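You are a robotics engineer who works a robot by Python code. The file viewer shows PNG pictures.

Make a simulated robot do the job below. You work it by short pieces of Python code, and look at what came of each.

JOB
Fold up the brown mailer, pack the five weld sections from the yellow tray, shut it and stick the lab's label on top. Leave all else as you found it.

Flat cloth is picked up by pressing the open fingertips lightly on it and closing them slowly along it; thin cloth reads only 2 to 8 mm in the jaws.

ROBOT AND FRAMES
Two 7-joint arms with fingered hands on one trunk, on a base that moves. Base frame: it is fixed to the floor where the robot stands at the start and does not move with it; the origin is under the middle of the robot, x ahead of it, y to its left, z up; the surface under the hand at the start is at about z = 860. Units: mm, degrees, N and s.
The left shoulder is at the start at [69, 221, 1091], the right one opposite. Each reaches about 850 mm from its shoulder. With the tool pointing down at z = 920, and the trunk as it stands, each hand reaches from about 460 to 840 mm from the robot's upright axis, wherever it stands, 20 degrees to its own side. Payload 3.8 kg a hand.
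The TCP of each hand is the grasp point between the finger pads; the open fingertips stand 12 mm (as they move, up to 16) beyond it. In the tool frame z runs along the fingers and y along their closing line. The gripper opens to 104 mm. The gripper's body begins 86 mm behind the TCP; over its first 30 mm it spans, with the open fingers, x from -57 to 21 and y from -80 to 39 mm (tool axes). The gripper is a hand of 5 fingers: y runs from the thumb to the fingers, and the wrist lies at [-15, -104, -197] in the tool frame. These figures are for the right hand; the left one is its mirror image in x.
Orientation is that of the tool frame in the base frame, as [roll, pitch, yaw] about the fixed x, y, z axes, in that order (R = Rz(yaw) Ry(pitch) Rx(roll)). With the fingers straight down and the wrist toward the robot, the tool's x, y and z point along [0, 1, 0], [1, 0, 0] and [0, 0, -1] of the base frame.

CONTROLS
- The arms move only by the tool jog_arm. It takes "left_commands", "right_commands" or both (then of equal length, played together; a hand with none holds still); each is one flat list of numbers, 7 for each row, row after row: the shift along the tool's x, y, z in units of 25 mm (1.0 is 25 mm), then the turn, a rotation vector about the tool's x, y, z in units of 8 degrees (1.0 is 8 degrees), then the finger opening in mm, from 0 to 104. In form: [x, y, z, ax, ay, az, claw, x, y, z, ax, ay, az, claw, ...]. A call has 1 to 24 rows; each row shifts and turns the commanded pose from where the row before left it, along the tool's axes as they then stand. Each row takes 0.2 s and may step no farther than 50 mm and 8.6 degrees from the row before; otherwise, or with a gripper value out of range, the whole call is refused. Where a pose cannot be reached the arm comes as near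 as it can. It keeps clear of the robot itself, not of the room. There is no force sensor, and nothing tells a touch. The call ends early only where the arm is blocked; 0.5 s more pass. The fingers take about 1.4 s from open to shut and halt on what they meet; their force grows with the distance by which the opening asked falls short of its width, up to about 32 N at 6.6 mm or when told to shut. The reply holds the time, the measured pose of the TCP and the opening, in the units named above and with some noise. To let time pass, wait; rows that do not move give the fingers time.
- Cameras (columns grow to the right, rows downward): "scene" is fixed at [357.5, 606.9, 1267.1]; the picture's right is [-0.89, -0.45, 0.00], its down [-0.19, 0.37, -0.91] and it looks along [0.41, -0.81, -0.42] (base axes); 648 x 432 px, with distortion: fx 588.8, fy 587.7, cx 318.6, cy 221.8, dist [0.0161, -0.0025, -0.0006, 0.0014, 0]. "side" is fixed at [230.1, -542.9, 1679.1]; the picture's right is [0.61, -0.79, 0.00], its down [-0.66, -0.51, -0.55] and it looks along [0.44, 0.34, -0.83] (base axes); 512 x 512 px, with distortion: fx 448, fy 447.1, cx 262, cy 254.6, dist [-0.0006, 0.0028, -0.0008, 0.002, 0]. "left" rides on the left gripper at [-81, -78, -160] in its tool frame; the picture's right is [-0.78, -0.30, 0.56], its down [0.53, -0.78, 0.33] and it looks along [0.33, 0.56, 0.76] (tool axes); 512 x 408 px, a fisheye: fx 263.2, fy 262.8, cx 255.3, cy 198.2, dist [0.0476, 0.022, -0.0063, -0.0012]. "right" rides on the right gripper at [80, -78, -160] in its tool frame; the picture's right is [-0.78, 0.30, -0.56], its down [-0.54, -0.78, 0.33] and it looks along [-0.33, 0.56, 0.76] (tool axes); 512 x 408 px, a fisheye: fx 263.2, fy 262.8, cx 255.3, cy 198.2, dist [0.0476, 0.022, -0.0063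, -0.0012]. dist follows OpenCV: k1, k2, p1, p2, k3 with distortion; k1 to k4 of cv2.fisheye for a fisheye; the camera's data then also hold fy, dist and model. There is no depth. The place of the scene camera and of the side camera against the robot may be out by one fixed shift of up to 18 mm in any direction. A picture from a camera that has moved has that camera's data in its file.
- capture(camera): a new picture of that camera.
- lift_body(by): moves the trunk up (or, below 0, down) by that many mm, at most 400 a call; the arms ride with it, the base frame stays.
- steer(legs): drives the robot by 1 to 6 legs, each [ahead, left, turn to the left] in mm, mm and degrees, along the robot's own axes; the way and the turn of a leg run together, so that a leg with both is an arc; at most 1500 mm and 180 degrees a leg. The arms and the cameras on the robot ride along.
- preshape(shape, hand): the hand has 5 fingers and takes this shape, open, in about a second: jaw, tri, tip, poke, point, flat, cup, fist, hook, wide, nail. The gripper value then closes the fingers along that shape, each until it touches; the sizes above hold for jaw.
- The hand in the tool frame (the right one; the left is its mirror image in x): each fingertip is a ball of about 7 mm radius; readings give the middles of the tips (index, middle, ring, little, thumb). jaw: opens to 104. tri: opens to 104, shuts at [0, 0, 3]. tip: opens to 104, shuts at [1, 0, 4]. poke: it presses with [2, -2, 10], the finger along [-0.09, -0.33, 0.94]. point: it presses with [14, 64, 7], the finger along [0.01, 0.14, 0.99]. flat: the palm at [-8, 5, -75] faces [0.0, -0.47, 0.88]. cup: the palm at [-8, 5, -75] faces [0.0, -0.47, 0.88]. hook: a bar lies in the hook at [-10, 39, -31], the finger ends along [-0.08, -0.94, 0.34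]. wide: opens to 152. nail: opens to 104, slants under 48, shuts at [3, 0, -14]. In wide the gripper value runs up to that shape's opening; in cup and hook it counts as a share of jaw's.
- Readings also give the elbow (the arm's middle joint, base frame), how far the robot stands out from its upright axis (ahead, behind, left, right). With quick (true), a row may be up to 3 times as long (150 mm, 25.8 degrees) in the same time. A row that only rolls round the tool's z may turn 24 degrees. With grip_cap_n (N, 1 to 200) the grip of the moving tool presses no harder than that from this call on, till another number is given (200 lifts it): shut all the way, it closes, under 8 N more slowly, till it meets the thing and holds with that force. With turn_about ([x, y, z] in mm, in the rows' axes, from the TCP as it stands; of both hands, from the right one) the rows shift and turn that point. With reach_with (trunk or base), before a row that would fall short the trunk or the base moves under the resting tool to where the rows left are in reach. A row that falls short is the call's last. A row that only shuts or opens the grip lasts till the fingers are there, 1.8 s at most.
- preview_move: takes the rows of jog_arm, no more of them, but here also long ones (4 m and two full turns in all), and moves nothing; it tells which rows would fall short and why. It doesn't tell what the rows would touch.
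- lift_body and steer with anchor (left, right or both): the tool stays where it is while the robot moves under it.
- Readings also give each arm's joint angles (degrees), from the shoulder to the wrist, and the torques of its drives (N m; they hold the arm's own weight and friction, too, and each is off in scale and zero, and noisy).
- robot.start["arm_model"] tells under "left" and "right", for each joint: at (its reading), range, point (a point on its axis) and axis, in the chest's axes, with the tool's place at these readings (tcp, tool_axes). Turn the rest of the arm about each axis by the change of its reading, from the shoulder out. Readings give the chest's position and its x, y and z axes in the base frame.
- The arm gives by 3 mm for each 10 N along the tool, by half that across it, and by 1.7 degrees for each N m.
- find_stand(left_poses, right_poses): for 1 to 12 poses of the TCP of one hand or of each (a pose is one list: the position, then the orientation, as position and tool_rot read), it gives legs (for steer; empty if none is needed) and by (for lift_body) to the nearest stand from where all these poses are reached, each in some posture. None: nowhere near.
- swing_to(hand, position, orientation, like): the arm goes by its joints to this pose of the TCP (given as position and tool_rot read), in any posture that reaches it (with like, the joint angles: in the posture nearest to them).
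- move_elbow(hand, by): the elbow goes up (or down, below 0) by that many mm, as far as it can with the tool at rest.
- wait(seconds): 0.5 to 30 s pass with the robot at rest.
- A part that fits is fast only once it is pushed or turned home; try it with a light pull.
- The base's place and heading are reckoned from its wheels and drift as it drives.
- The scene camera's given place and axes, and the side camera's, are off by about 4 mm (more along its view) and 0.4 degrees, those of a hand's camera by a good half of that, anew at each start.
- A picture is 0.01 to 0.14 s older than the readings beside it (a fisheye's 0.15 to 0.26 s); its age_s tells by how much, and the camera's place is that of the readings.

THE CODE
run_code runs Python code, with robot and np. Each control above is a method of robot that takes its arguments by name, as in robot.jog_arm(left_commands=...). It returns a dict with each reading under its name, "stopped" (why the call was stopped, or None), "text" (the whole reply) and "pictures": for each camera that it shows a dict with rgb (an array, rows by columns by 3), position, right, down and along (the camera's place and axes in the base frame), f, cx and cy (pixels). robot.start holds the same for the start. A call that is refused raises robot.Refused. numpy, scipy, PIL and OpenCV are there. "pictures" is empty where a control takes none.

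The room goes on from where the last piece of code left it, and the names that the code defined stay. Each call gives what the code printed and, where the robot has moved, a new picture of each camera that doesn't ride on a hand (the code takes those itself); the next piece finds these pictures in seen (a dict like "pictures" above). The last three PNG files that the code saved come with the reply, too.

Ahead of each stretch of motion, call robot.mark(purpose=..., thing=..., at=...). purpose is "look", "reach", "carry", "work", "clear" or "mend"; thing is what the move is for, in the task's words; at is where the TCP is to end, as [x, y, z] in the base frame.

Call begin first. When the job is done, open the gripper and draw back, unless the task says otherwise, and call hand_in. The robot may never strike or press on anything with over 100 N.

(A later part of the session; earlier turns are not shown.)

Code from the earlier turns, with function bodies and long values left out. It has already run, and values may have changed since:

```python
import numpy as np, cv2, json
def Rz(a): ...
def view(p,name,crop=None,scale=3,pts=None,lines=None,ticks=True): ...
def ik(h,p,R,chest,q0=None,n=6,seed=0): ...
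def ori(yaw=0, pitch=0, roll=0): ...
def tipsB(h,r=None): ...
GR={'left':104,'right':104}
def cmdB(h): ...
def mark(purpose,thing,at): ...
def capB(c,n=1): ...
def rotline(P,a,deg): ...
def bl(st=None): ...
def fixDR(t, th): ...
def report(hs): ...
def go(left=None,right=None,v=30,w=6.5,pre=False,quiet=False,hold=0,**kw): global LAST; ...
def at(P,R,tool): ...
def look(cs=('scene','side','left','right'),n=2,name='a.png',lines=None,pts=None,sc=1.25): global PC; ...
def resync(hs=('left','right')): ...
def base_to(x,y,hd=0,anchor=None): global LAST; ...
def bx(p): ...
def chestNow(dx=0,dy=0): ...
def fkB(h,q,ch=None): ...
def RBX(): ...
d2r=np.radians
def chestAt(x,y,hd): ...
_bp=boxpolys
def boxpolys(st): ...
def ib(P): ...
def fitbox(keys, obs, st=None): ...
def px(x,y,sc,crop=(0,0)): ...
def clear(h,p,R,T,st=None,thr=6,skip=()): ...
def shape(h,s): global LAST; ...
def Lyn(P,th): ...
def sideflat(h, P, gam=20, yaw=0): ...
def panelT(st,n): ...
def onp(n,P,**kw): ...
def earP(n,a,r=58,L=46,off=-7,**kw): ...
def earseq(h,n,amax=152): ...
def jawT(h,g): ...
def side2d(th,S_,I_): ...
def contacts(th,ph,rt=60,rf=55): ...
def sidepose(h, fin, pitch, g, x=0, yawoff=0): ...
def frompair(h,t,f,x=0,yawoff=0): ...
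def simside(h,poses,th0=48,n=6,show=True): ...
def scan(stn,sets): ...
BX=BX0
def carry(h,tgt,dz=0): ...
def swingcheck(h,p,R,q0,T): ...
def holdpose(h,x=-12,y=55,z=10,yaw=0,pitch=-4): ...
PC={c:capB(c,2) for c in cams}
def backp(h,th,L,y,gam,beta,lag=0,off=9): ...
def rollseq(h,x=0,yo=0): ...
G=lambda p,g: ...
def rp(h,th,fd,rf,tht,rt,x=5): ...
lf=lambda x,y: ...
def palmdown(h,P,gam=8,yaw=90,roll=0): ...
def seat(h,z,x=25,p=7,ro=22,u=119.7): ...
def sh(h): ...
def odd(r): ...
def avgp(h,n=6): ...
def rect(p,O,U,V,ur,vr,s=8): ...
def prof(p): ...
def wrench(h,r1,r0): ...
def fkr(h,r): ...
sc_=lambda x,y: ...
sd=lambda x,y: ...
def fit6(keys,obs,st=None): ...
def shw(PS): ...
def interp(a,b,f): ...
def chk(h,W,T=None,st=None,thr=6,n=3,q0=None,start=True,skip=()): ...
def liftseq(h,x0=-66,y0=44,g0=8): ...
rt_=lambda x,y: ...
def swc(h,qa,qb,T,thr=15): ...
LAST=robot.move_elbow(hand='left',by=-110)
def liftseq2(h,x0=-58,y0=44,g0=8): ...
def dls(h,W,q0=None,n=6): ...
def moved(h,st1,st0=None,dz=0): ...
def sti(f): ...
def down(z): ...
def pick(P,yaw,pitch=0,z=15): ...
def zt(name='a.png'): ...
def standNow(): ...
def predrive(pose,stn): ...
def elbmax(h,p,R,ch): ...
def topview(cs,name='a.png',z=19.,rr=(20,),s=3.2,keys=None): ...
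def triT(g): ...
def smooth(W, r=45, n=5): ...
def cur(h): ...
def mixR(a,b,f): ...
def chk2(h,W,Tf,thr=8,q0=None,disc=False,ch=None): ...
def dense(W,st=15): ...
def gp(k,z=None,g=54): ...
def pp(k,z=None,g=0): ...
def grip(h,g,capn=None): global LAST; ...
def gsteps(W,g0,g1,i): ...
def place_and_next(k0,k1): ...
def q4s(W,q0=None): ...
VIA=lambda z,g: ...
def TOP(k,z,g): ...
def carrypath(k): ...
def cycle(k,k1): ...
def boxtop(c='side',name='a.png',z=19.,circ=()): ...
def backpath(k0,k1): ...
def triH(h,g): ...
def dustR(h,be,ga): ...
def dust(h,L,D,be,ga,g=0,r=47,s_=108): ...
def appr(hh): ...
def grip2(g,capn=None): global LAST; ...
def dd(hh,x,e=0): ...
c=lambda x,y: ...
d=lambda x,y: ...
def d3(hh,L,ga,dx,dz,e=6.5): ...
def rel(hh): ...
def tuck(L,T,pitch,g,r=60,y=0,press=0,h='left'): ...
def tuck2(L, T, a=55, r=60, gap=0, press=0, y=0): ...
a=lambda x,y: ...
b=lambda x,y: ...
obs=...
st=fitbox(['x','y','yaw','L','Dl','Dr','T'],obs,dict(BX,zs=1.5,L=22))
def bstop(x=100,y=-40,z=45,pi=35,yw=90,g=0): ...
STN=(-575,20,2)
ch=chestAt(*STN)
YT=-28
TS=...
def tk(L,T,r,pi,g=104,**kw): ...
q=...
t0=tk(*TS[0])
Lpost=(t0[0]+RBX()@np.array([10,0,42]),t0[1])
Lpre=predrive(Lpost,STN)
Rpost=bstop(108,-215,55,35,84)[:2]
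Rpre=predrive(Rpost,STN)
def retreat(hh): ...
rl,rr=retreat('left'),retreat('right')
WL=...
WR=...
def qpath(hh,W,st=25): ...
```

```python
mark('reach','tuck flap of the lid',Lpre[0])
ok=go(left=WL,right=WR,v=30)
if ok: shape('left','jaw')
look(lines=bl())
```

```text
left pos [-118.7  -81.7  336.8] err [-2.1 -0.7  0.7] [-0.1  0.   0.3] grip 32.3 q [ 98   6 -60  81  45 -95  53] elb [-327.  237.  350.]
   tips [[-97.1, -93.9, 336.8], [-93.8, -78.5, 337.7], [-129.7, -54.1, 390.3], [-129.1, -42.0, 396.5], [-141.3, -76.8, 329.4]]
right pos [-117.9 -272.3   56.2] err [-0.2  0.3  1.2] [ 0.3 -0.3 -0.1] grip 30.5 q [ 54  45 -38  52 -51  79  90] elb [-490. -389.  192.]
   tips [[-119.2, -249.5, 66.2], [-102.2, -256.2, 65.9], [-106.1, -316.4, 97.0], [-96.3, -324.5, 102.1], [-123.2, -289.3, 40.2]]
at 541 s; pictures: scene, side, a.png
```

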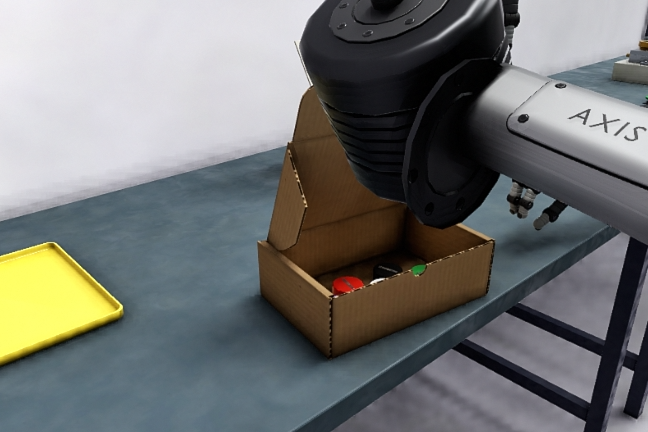

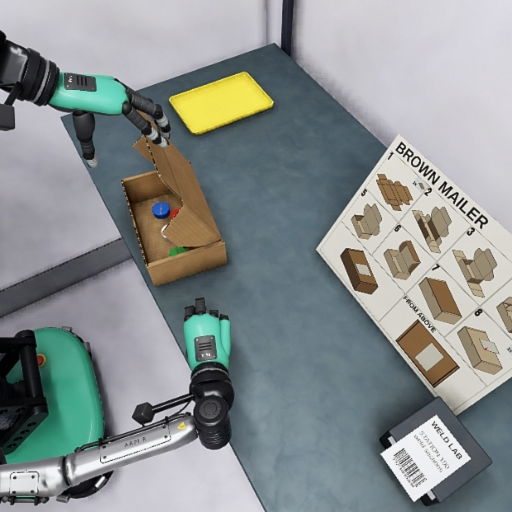

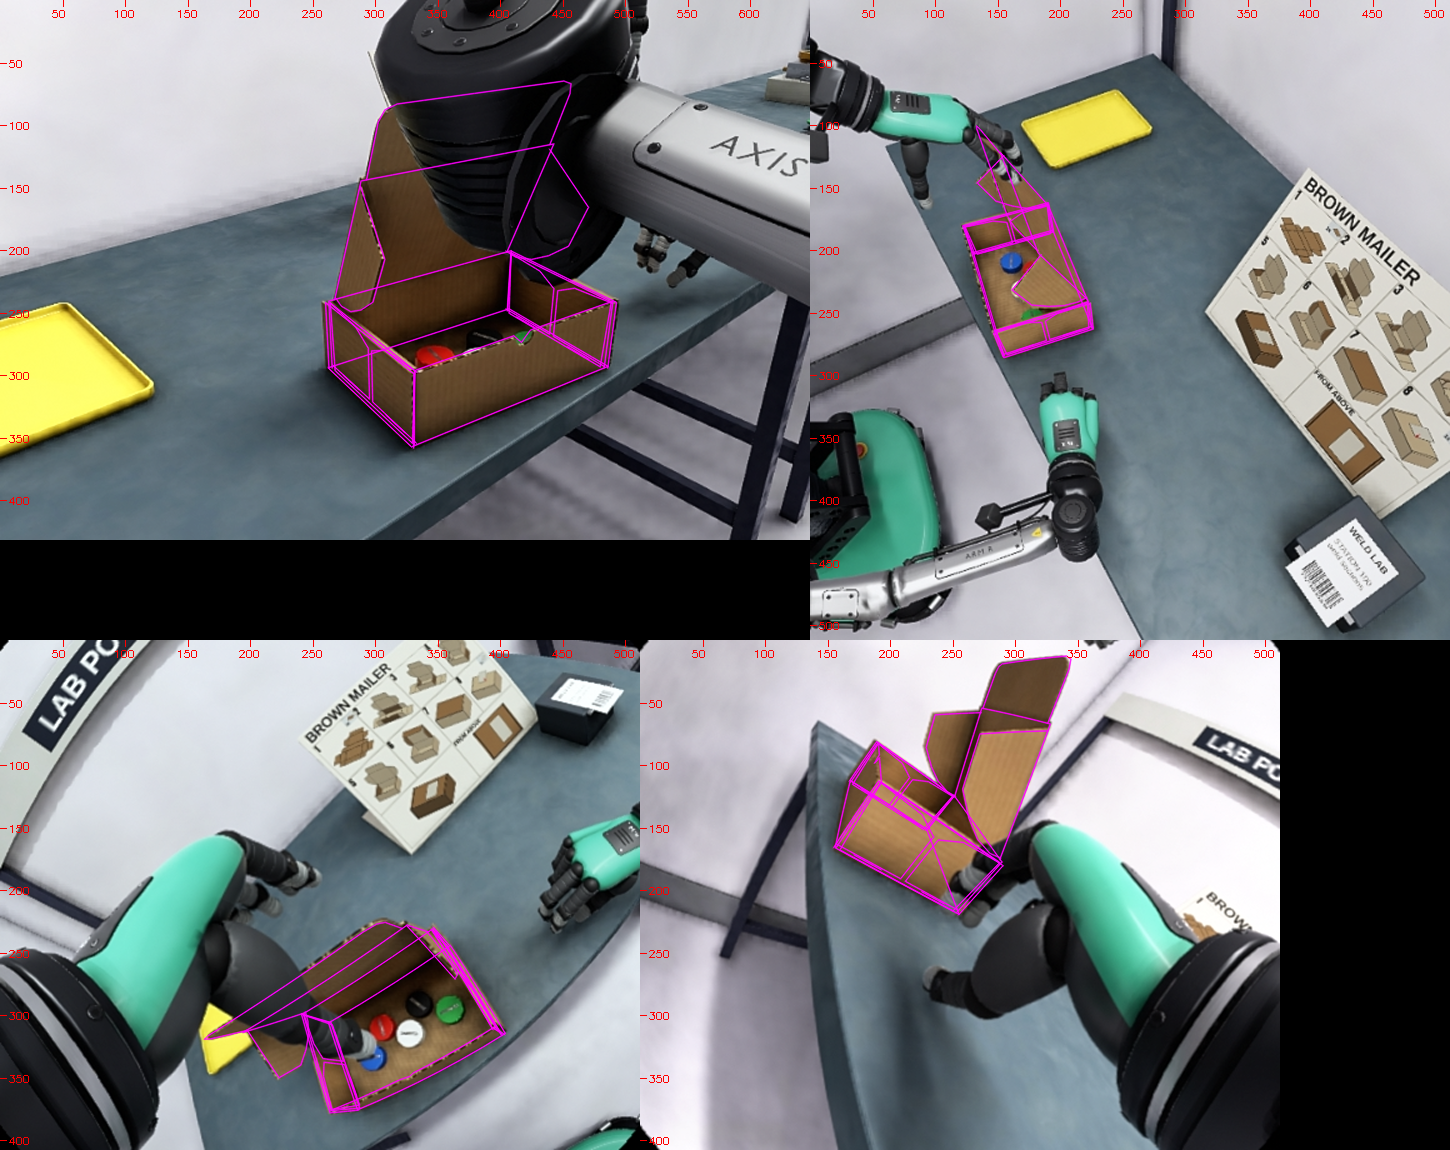

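```python
mark('reach','tuck flap of the lid',Lpost[0])
base_to(*STN);resync();report(['left','right'])
PC['left']=capB('left',4);PC['right']=capB('right',4)
view(G(PC['left'],.7),'a.png',(230,200,490,408),4.2,lines=bl())
view(G(PC['right'],.7),'b.png',(100,0,340,270),4,lines=bl())
```

```text
base None [-570.4   19.5    0. ] 1.7
resync diff left [-1.9  0.1  2. ]
left pos [ -4.5 -45.  335.6] err [ 0.9  0.3 -1. ] [ 0.  0. -0.] grip 95.7 q [ 98   6 -60  81  45 -95  53] elb [-248.  255.  350.]
   tips [[49.0, -58.0, 341.0], [55.5, -41.5, 341.9], [58.1, -25.7, 344.2], [52.9, -8.6, 362.5], [-61.9, -37.2, 324.3]]
right pos [  14.2 -236.    56.8] err [ 0.6 -0.   1.1] [ 0.  -0.   0.1] grip 30.5 q [ 54  45 -38  52 -51  79  90] elb [-345. -390.  193.]
   tips [[10.7, -213.4, 66.7], [28.3, -218.4, 66.5], [30.2, -278.8, 97.6], [40.7, -285.8, 102.7], [10.5, -253.5, 40.8]]
at 543 s; pictures: scene, side, a.png, b.png
```

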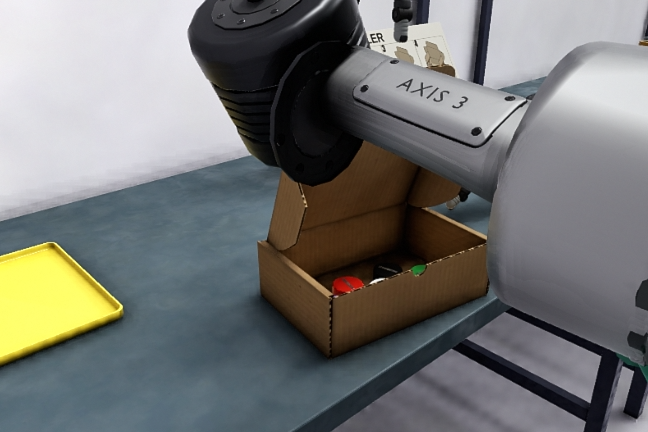

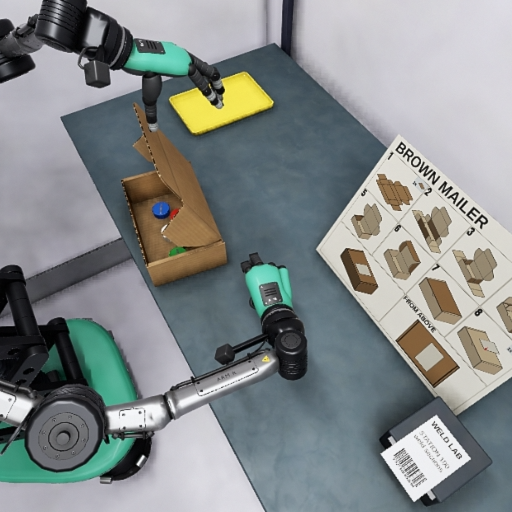

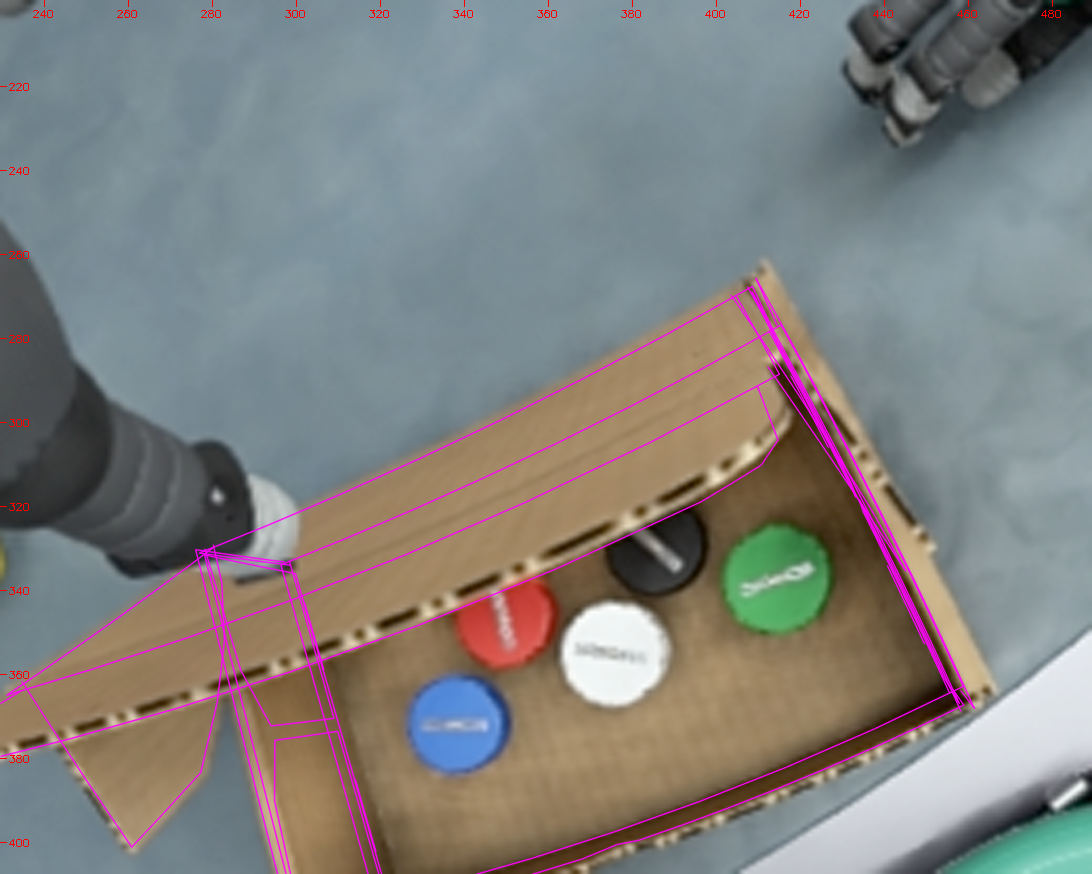

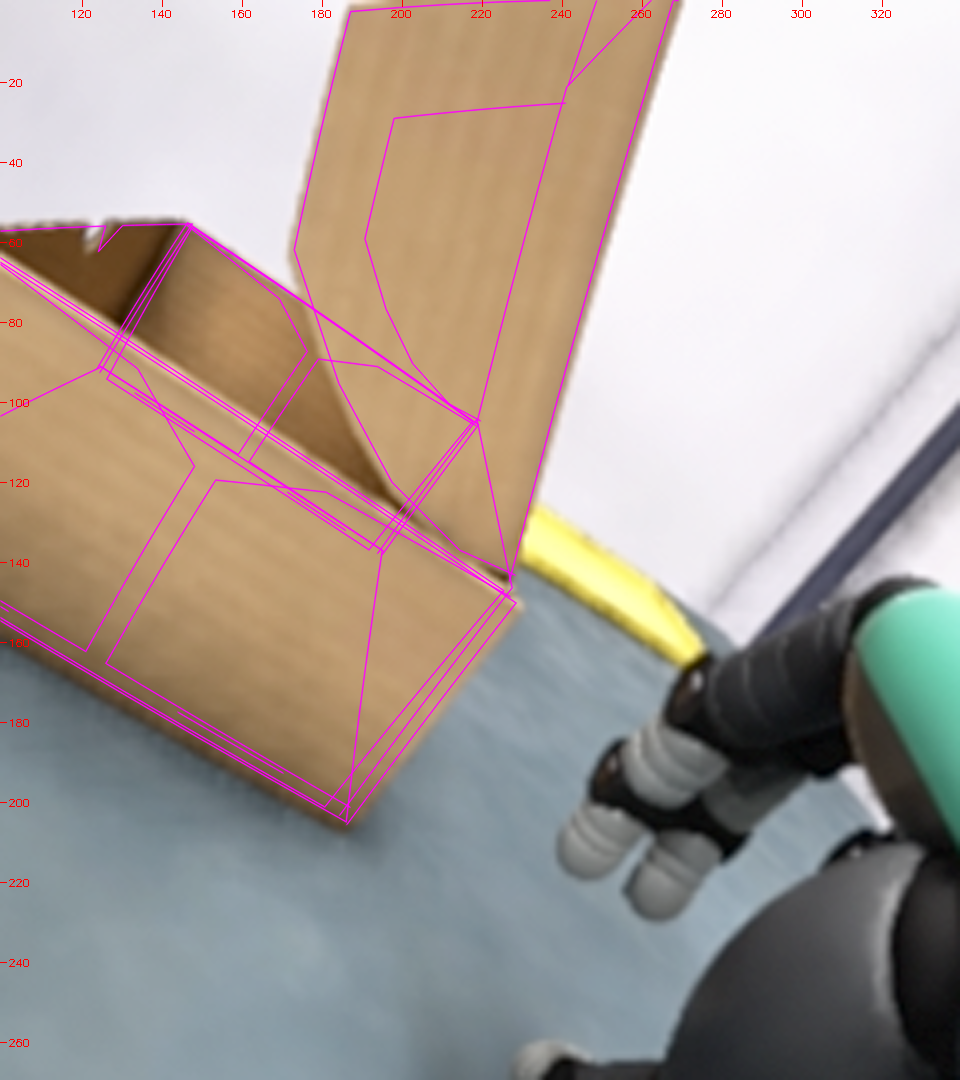

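```python
c=lambda x,y:px(x,y,4.2,(230,200));d=lambda x,y:px(x,y,4,(100,0))
o=[('left',c(764,262),'Or',2),('left',c(995,692),'Or',1),('left',c(930,549),'Dr',5),('left',c(132,850),'Dl',5),('right',d(522,606),'Or',2),('right',d(347,828),'Or',3),('right',d(289,256),'Dr',4),('right',d(348,8),'Dr',5)]
s_=fitbox(['x','y','yaw'],o,dict(BX,zs=1.5));print(BX)
fixDR(np.array([s_['x'],s_['y']]),s_['yaw']) if abs(s_['yaw']-BX['yaw'])<1.2 else None
bs=bstop(100.5,-38,42,35,88.5,30)
WR=smooth([cur('right'),bstop(108,-150,48,35,87,30),bstop(107,-55,42,35,88.5,30),bs],r=[30,10]);GR['right']=30
t0=tk(23.3,-2,64,10,press=-4)
WL=[(*interp(cur('left'),t0,f),104) for f in np.linspace(0,1,len(WR)+1)[1:]]
chk2('right',dense([cur('right')]+WR),lambda g:triH('right',g),thr=6);chk2('left',dense([cur('left')]+WL,6),lambda g:jawT('left',g),thr=6)
go(left=WL+[tk(*x) for x in TS],right=WR,pre=True)
```

```text
{'x': -68.4, 'y': -9.3, 'yaw': -6.6} res [ 0.5  1.6 -0.4  0.7 -1.   1.4  2.1  0.3 -0.5  1.3  0.3  1.8  1.3 -1.
  1.  -0. ]
{'x': -67.1, 'y': -5.1, 'yaw': -7.3, 'F': 90.0, 'B': 90.0, 'EFl': 90, 'EFr': 90, 'L': 23.3, 'Dl': 82.8, 'EBl': 90, 'EBr': 90, 'Or': 90, 'Sr': 90, 'Ir': 90, 'Ol': 90, 'Sl': 90, 'Il': 90, 'Dr': 83.7, 'T': -2.0}
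e0 elbow y 380 [57, 30, -45, 57, -58, 67, 96] {'index2/B': (3.0, 14), 'index2/L': (3.0, 14), 'thumb1/B': (4.0, 14), 'thumb1/L': (4.0, 14), 'index3/B': (4.0, 14), 'index1/L': (5.0, 14)}
e0 elbow y 269 [94, 7, -63, 85, 43, -94, 56] {'thumb3/T': (4.0, 11)}
21 rows; every row is in reach
left fingertips at the last pose, as now bent (base frame): [[598.0, -43.0, 1007.0], [609.0, -30.0, 1009.0], [616.0, -16.0, 1013.0], [612.0, 5.0, 1026.0], [516.0, 11.0, 948.0]]
right fingertips at the last pose, as now bent (base frame): [[671.0, -67.0, 912.0], [687.0, -77.0, 912.0], [670.0, -135.0, 943.0], [677.0, -145.0, 948.0], [658.0, -106.0, 885.0]]
at 545 s; pictures: scene, side
```

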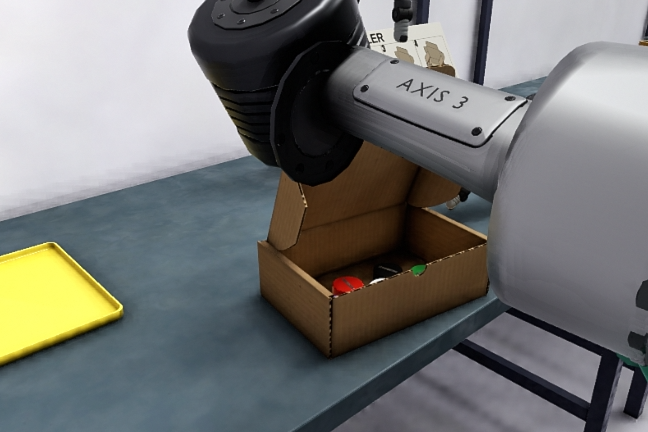

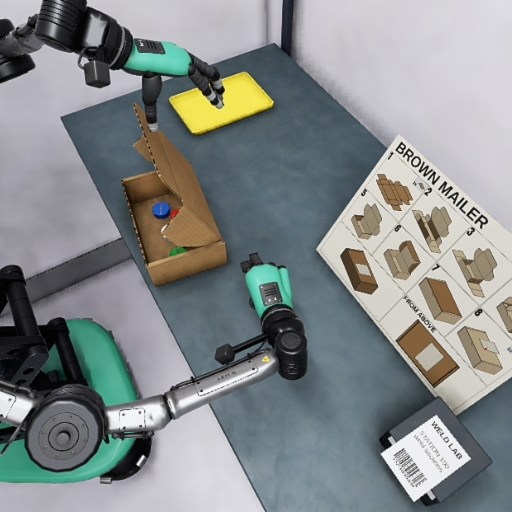

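```python
mark('reach','tuck flap of the lid',t0[0]);GR['left']=104
ok=go(left=WL,right=WR,v=22)
mark('work','lid of the mailer',tk(*TS[2])[0])
if ok: go(left=[tk(*x) for x in TS[:3]],v=12,w=4)
print(ib(tipsB('left')).round(1).tolist(),ib(tipsB('right')).round(1).tolist())
look(lines=bl(dict(BX,L=50,T=3,Dl=90,Dr=90)))
```

```text
left pos [ -5.9 -41.  296.9] err [ 1.   0.  -0.1] [0.  0.1 0.3] grip 95.7 q [ 94   7 -62  85  42 -94  56] elb [-242.  269.  325.]
   tips [[48.8, -52.6, 302.9], [54.0, -37.1, 303.2], [56.6, -21.3, 305.6], [51.2, -4.3, 324.0], [-63.4, -33.6, 285.6]]
right pos [ 28.4 -56.7  42.6] err [ 0.6 -1.1  0.6] [0.  0.1 0.1] grip 28.4 q [ 57  31 -46  57 -57  67  96] elb [-310. -316.  177.]
   tips [[22.3, -35.2, 52.1], [41.1, -37.9, 51.5], [48.2, -97.8, 83.5], [59.3, -103.8, 88.6], [25.5, -73.0, 26.4]]
left pos [-96.  -29.9 235.8] err [ 0.6 -0.4 -1. ] [0.  0.2 0.2] grip 92.5 q [  88   16  -69  111   41 -100   72] elb [-248.  312.  296.]
   tips [[-40.1, -42.7, 241.7], [-36.2, -26.1, 243.1], [-33.6, -10.3, 245.4], [-39.2, 6.8, 263.7], [-148.2, -23.8, 223.6]]
[[31.5, -33.9, 241.7], [33.4, -16.9, 243.1], [33.9, -0.9, 245.4], [26.2, 15.3, 263.7], [-78.0, -28.8, 223.6]] [[91.3, -18.2, 52.0], [110.3, -18.6, 51.5], [124.8, -77.1, 83.4], [136.6, -81.8, 88.5], [99.3, -55.3, 26.2]]
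at 551 s; pictures: scene, side, a.png
```

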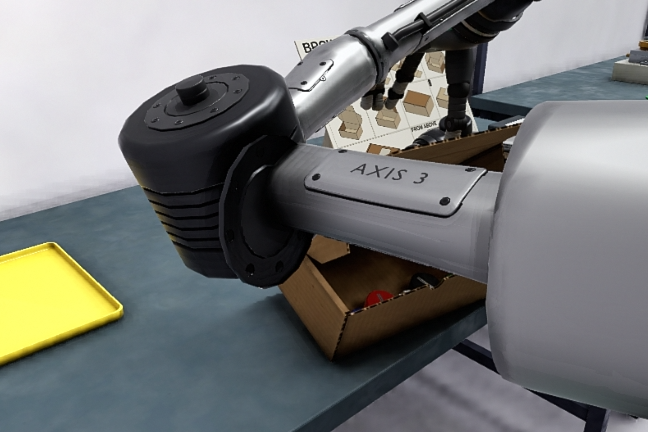

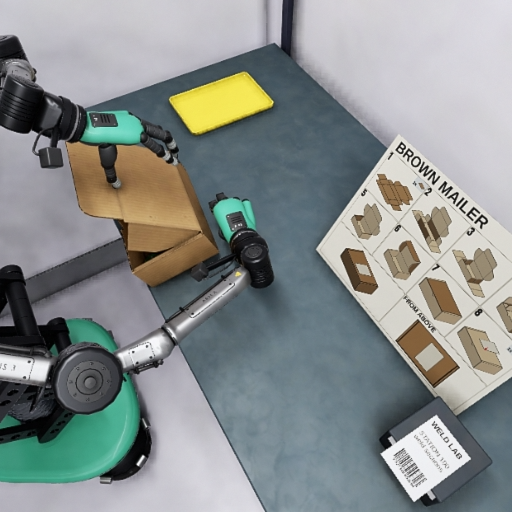

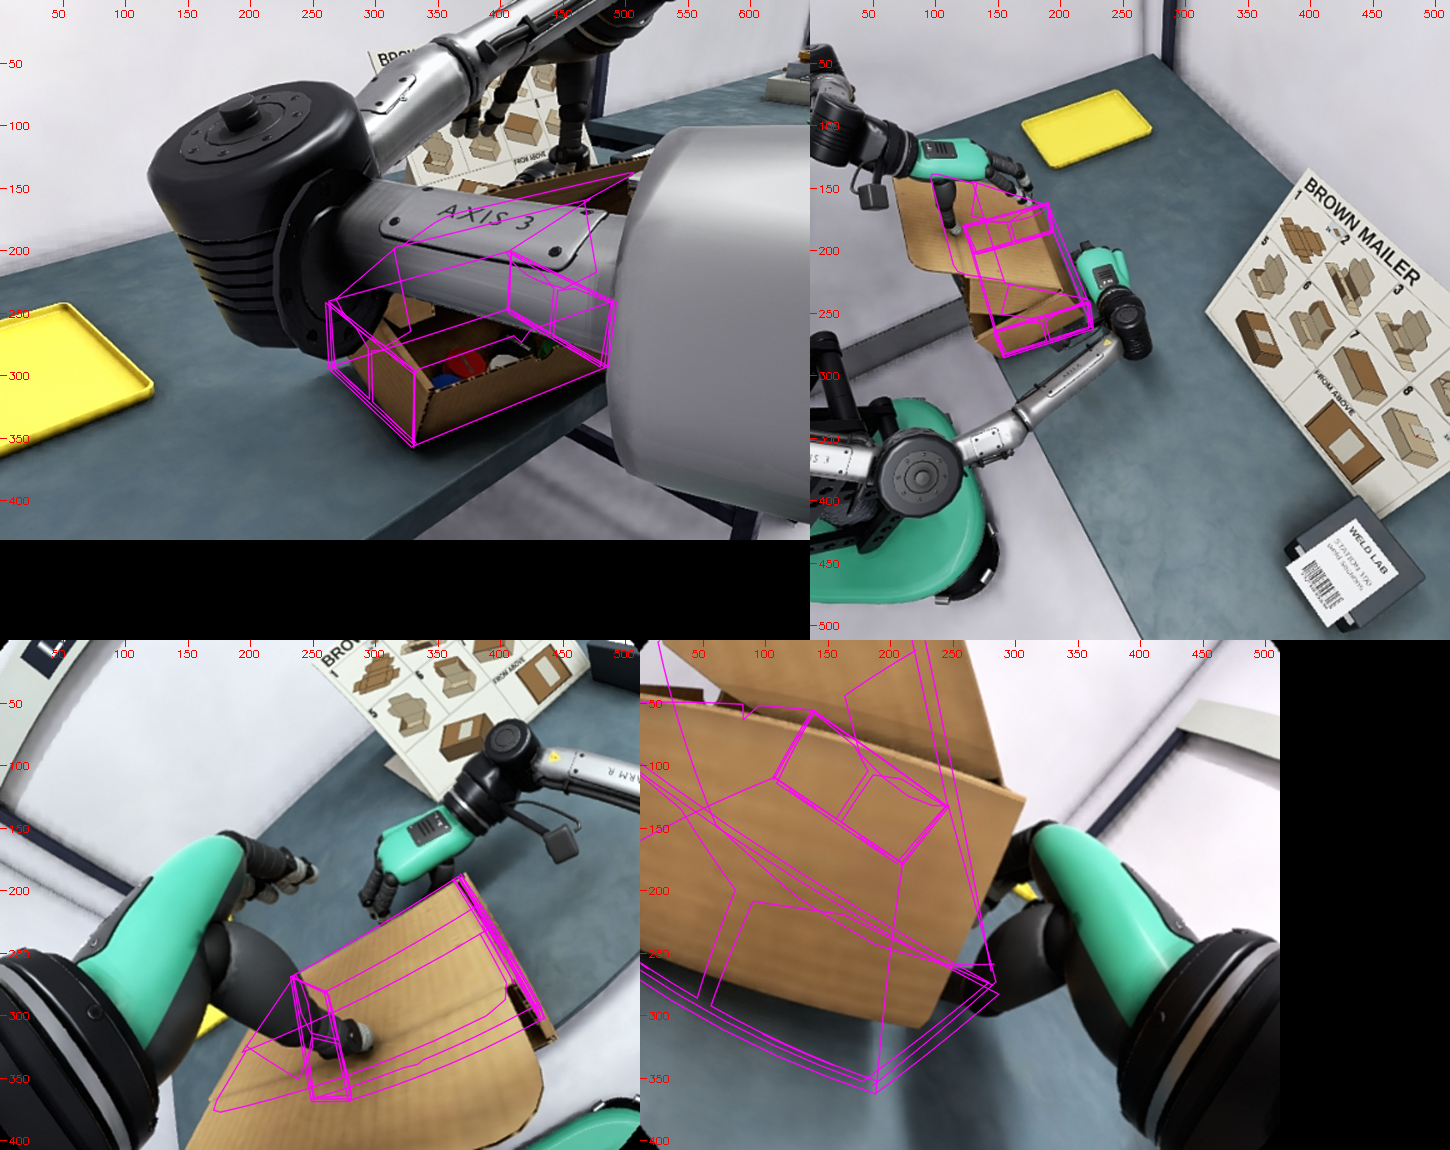

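```python
PC['side']=capB('side',6);PC['scene']=capB('scene',6);PC['right']=capB('right',4)
view(G(PC['side'],.7),'a.png',(55,125,245,300),5.5)
view(G(PC['scene'],.55),'c.png',(260,200,500,375),4.5)
view(G(PC['right'],.7),'b.png',(0,0,340,320),3)
```

```text
at 553 s; pictures: a.png, c.png, b.png
```

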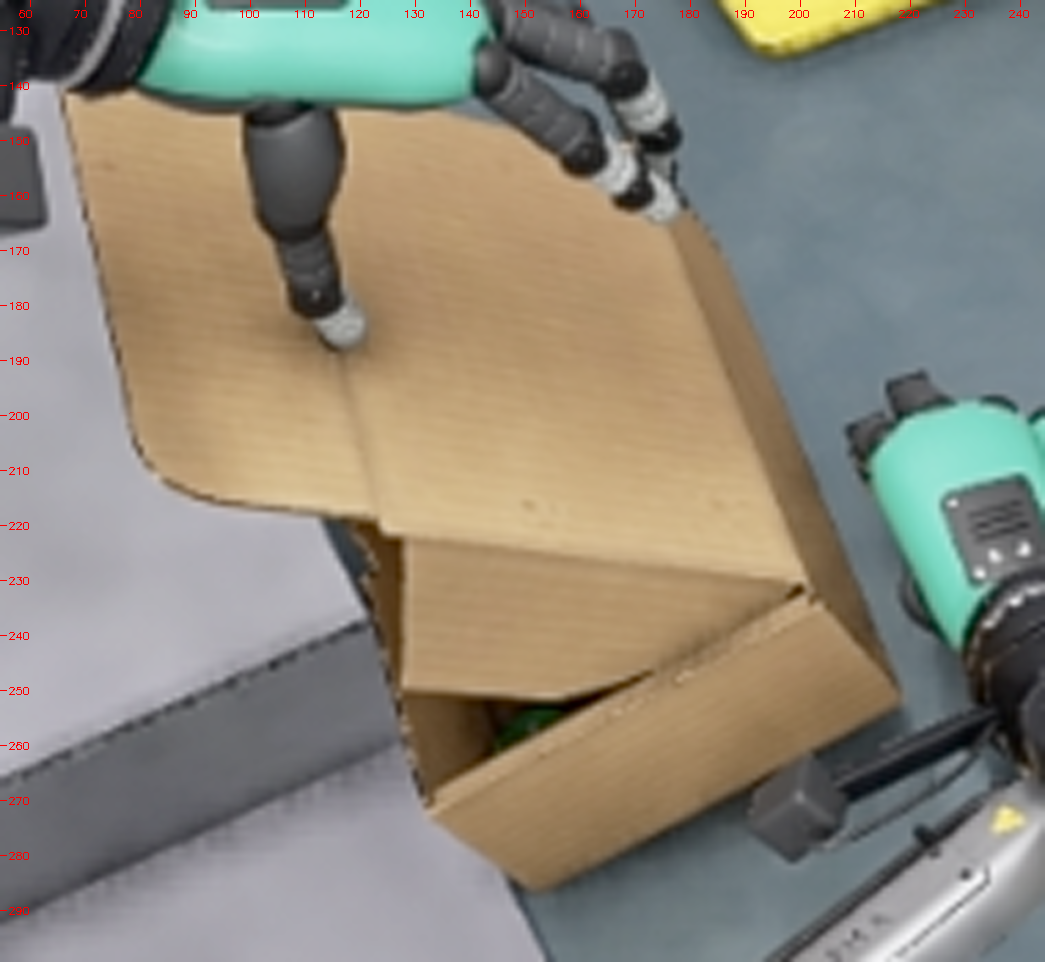

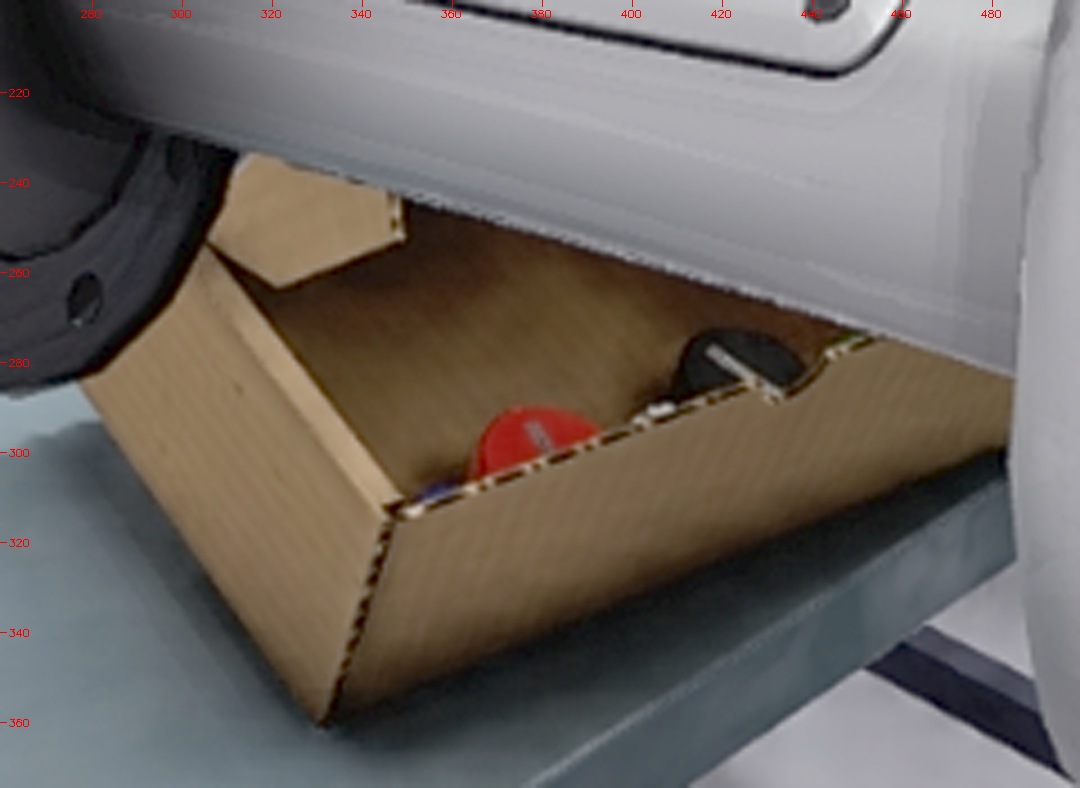

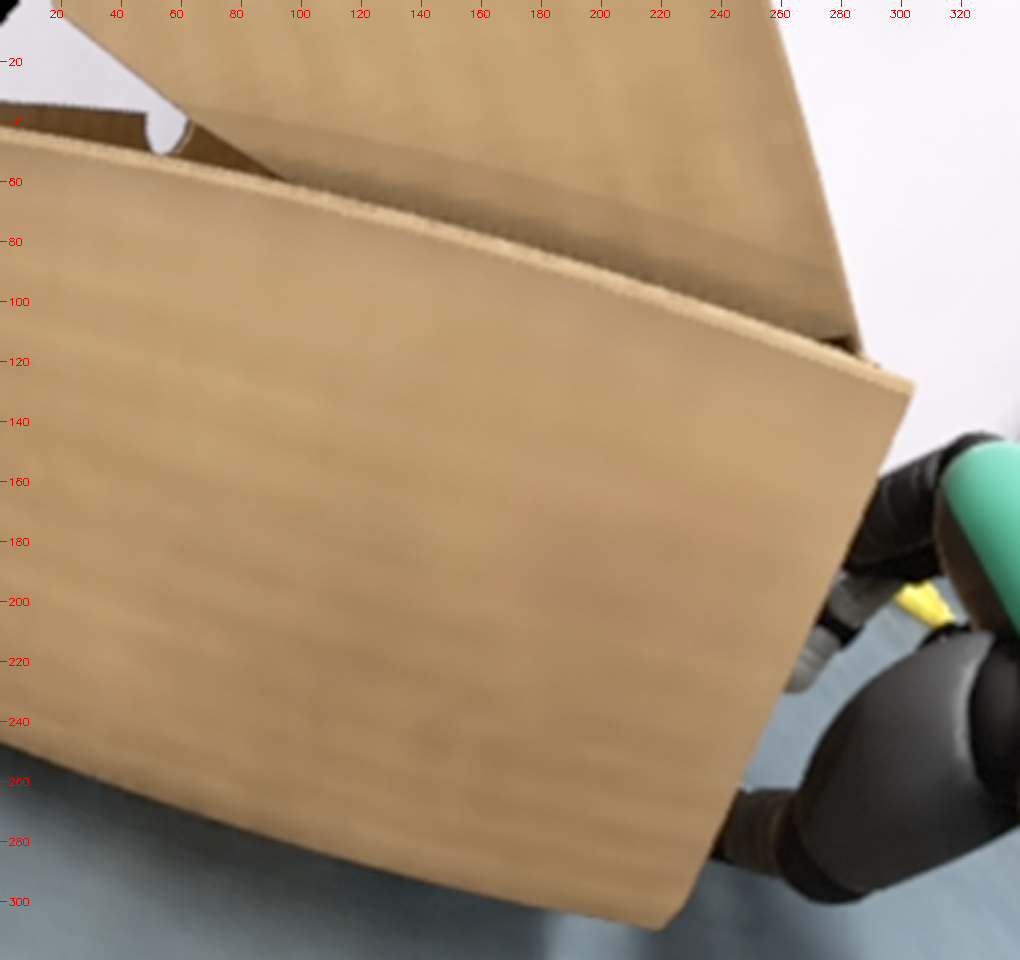

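```python
a=lambda x,y:px(x,y,4.5,(260,200));b=lambda x,y:px(x,y,5.5,(55,125));d=lambda x,y:px(x,y,3,(0,0))
obs=[('side',b(540,890),'Or',0),('side',b(902,704),'Or',3),('side',b(815,602),'Or',2),('side',b(428,812),'Or',1),('side',b(380,530),'L',1),('side',b(404,688),'Dr',5),('side',b(565,698),'Dr',4),('side',b(95,280),'T',(3,4)),
('scene',a(321,727),'Ol',0),('scene',a(389,516),'Ol',1),('scene',a(403,240),'Dl',5),('scene',a(280,287),'Dl',4),('right',d(914,385),'Or',2),('right',d(663,929),'Or',3)]
def tiltpolys(s):
    P=_bp(dict(s,x=0,y=0,yaw=0));T=rotline((-80,0,0),(0,-1,0),s['tilt'])
    return {k:(v@T[:3,:3].T+T[:3,3])@Rz(s['yaw']).T+[s['x'],s['y'],0] for k,v in P.items()}
_bpo=boxpolys
boxpolys=lambda s: tiltpolys(s) if s.get('tilt') else _bpo(s)
st=fitbox(['x','y','yaw','tilt','L','T','Dl','Dr'],obs,dict(BX,zs=1.5,tilt=15,L=35,Dl=87,Dr=87))
P=boxpolys(st);print('crease',ib(P['L'][1:3]).round(1),'thumb',ib(tipsB('left'))[4].round(1))
for L in(55,65,75,86):
    for pi in(-14,-6,2):
        p=bx((78.5-152.5*np.sin(d2r(L))+25,-28,80.5+152.5*np.cos(d2r(L))+12));e,q=ik('left',p,RBX()@ori(0,pi),chestNow(),np.array(LAST['left_joint angles']),n=1);print(L,pi,round(e),q.round().astype(int).tolist())
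print(LAST['left_fingertips'])
```

```text
{'x': -70.9, 'y': -4.9, 'yaw': -7.3, 'tilt': 18.8, 'L': 37.4, 'T': 0.9, 'Dl': 88.1, 'Dr': 86.8} res [-0.2  0.5  0.4 -0.8  0.9  0.4  0.   0.2  0.9  1.   0.4  0.3 -2.   0.3
  0.   0.6 -0.7 -0.5  0.9 -1.4  0.7  1.3 -1.3 -1.7  0.3  1.7  0.2]
crease [[ -86.4 -112.8  212.1]
 [ -86.4  112.2  212.1]] thumb [-78.  -28.8 223.6]
55 -14 0 [85, 10, -66, 91, 57, -102, 62]
55 -6 0 [84, 13, -68, 99, 51, -100, 66]
55 2 0 [84, 15, -71, 105, 44, -97, 70]
65 -14 0 [82, 12, -67, 95, 55, -102, 64]
65 -6 0 [82, 14, -70, 102, 49, -99, 68]
65 2 0 [82, 17, -73, 109, 42, -97, 72]
75 -14 0 [80, 13, -69, 98, 54, -100, 66]
75 -6 0 [80, 16, -72, 105, 47, -98, 70]
75 2 0 [80, 18, -75, 111, 40, -96, 74]
86 -14 0 [77, 14, -72, 99, 52, -98, 67]
86 -6 0 [77, 17, -75, 106, 45, -95, 72]
86 2 0 [77, 19, -78, 112, 37, -94, 76]
[[-5.8, 57.1, 4.9], [11.2, 59.2, 3.9], [27.2, 60.2, 1.7], [43.4, 56.1, -17.7], [-0.4, -53.9, 2.1]]
at 553 s; pictures: none, as the robot has not moved
```

```python
BX.update(x=-70.9,y=-4.9,yaw=-7.3,Dl=88,Dr=87,T=1)
def thumbat(P,pi,g): R=RBX()@ori(0,pi);return at(bx(P),R,jawT('left',g)[4]),R,g
p,R=cmdB('left');T0=ib(p+R@jawT('left',104)[4]);print(T0)
def crease(L,off=12,a=2): u=onp('L',(310-a,YT,1.5-off),L=L);return u+[-4.5,0,0]
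W=[thumbat(T0+(crease(63)-T0)*f,11-4*f,104) for f in(.5,1)]
mark('mend','lid of the mailer',W[-1][0])
go(left=W,v=8,w=3)
print(ib(tipsB('left')).round(1).tolist(),ib(tipsB('right')).round(1).tolist())
look(lines=bl(dict(BX,L=63,T=0,Dl=90,Dr=90)))
```

```text
[-79.4248677  -27.71553338 223.62717653]
left pos [-71.6 -31.2 169.3] err [-0.3  1.9  0.7] [-0.  -0.1  0.2] grip 91.6 q [ 84  16 -74 106  38 -93  71] elb [-250.  313.  270.]
   tips [[-15.9, -44.2, 173.1], [-11.4, -27.4, 172.7], [-8.7, -11.6, 175.1], [-13.1, 5.3, 193.8], [-125.6, -25.3, 160.5]]
[[59.5, -32.0, 173.1], [61.8, -14.8, 172.7], [62.5, 1.2, 175.1], [56.0, 17.4, 193.8], [-51.7, -27.2, 160.5]] [[95.2, -18.1, 51.8], [114.2, -18.5, 51.3], [128.7, -77.0, 83.2], [140.5, -81.7, 88.3], [103.2, -55.2, 26.0]]
at 556 s; pictures: scene, side, a.png
```

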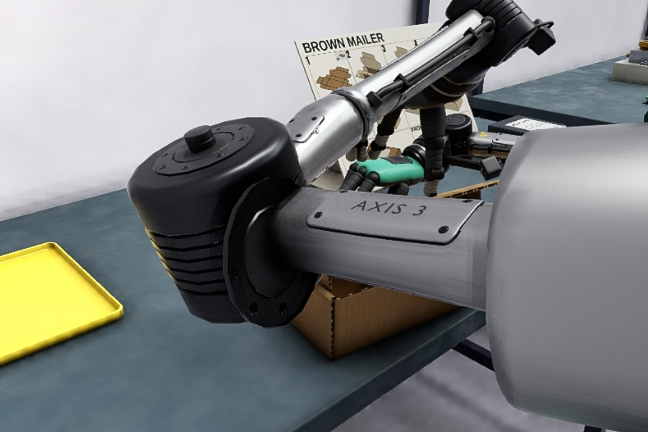

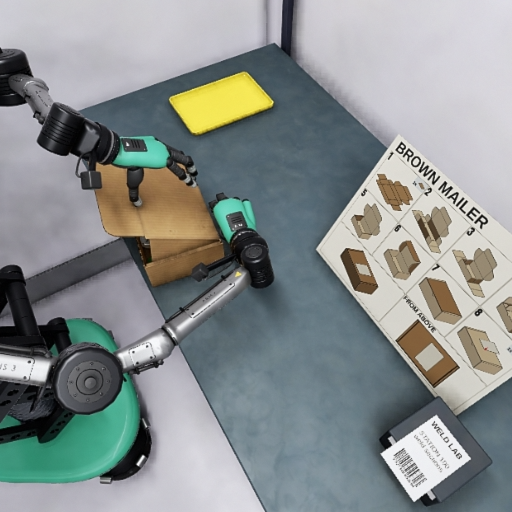

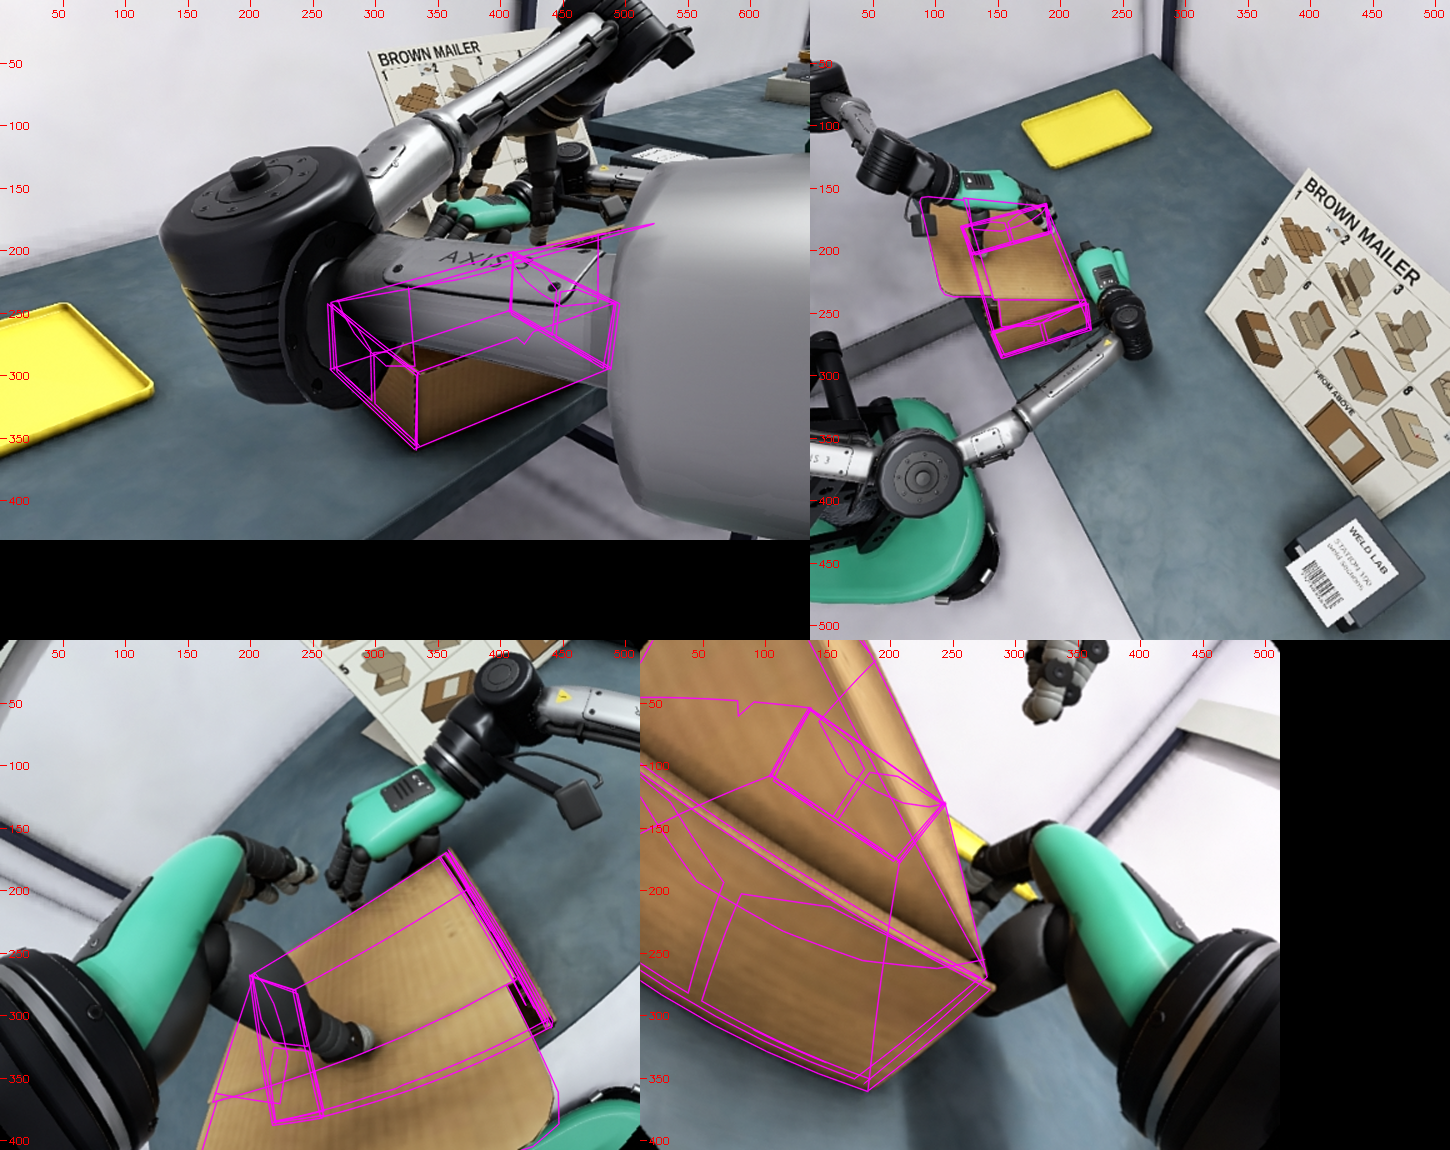

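```python
def crease(L,off=10,a=3,dx=0): return onp('L',(310-a,YT,1.5-off),L=L)+[dx,0,0]
def thumbat(P,pi,g):
    R=RBX()@ori(0,pi);t=jawT('left',g)[4].copy();t[1]=max(t[1],-55);return at(bx(P),R,t),R,g
def midat(P,pi,g): R=RBX()@ori(0,pi);return at(bx(P),R,jawT('left',g)[1]),R,g
A=[thumbat(crease(71,dx=.5),4,76),thumbat(crease(79,dx=1.5),1,56),thumbat(crease(86,dx=2.5),0,36)]
F0=ib(A[-1][0]+A[-1][1]@jawT('left',36)[1]);Fz=onp('L',(310-(F0[0]-2.5+73.6),0,1.5-8.5),L=86.5)[2];print(F0,Fz)
Fp=np.array([F0[0],F0[1],Fz-2.5])
Bq=[midat(Fp,-13,36),midat(Fp,-10,68),midat(Fp,-8,104)]
for w in A+Bq: print(ib(w[0]+jawT('left',w[2])@w[1].T)[[1,4]].round(1).tolist(),clear('left',w[0],w[1],jawT('left',w[2]),dict(BX,L=86.5,T=2),3) if w in Bq[-1:] else '') if False else print(ib(w[0]+jawT('left',w[2])@w[1].T)[[1,4]].round(1).tolist())
mark('work','lid of the mailer',A[-1][0]);GR['left']=96
ok=go(left=A,v=7,w=3,hold=1);print(ib(tipsB('left')).round(1).tolist())
look(lines=bl(dict(BX,L=86,T=0,Dl=90,Dr=90,x=BX['x']+2.5)))
```

```text
[-16.95749155 -17.          96.9017114 ] 94.98872699775885
[[30.9, -17.0, 140.9], [-59.1, -28.0, 138.6]]
[[5.4, -17.0, 115.6], [-64.8, -28.0, 118.8]]
[[-17.0, -17.0, 96.9], [-67.4, -28.0, 100.9]]
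[[-17.0, -17.0, 92.5], [-65.2, -28.0, 107.7]]
[[-17.0, -17.0, 92.5], [-97.0, -28.0, 111.0]]
[[-17.0, -17.0, 92.5], [-133.0, -28.0, 110.8]]
left pos [-114.6  -28.7  100.8] err [ 1.5 -1.3 -2.8] [ 0.2 -0.2  0.1] grip 53.0 q [ 78  18 -77 110  39 -94  75] elb [-260.  319.  236.]
   tips [[-80.5, -38.1, 93.9], [-81.3, -22.3, 98.7], [-65.7, -7.4, 100.3], [-62.6, 8.0, 115.4], [-130.1, -28.0, 98.6]]
[[-5.3, -34.2, 93.9], [-8.1, -18.6, 98.7], [5.4, -1.8, 100.3], [6.6, 13.9, 115.4], [-55.8, -30.5, 98.6]]
at 559 s; pictures: scene, side, a.png
```

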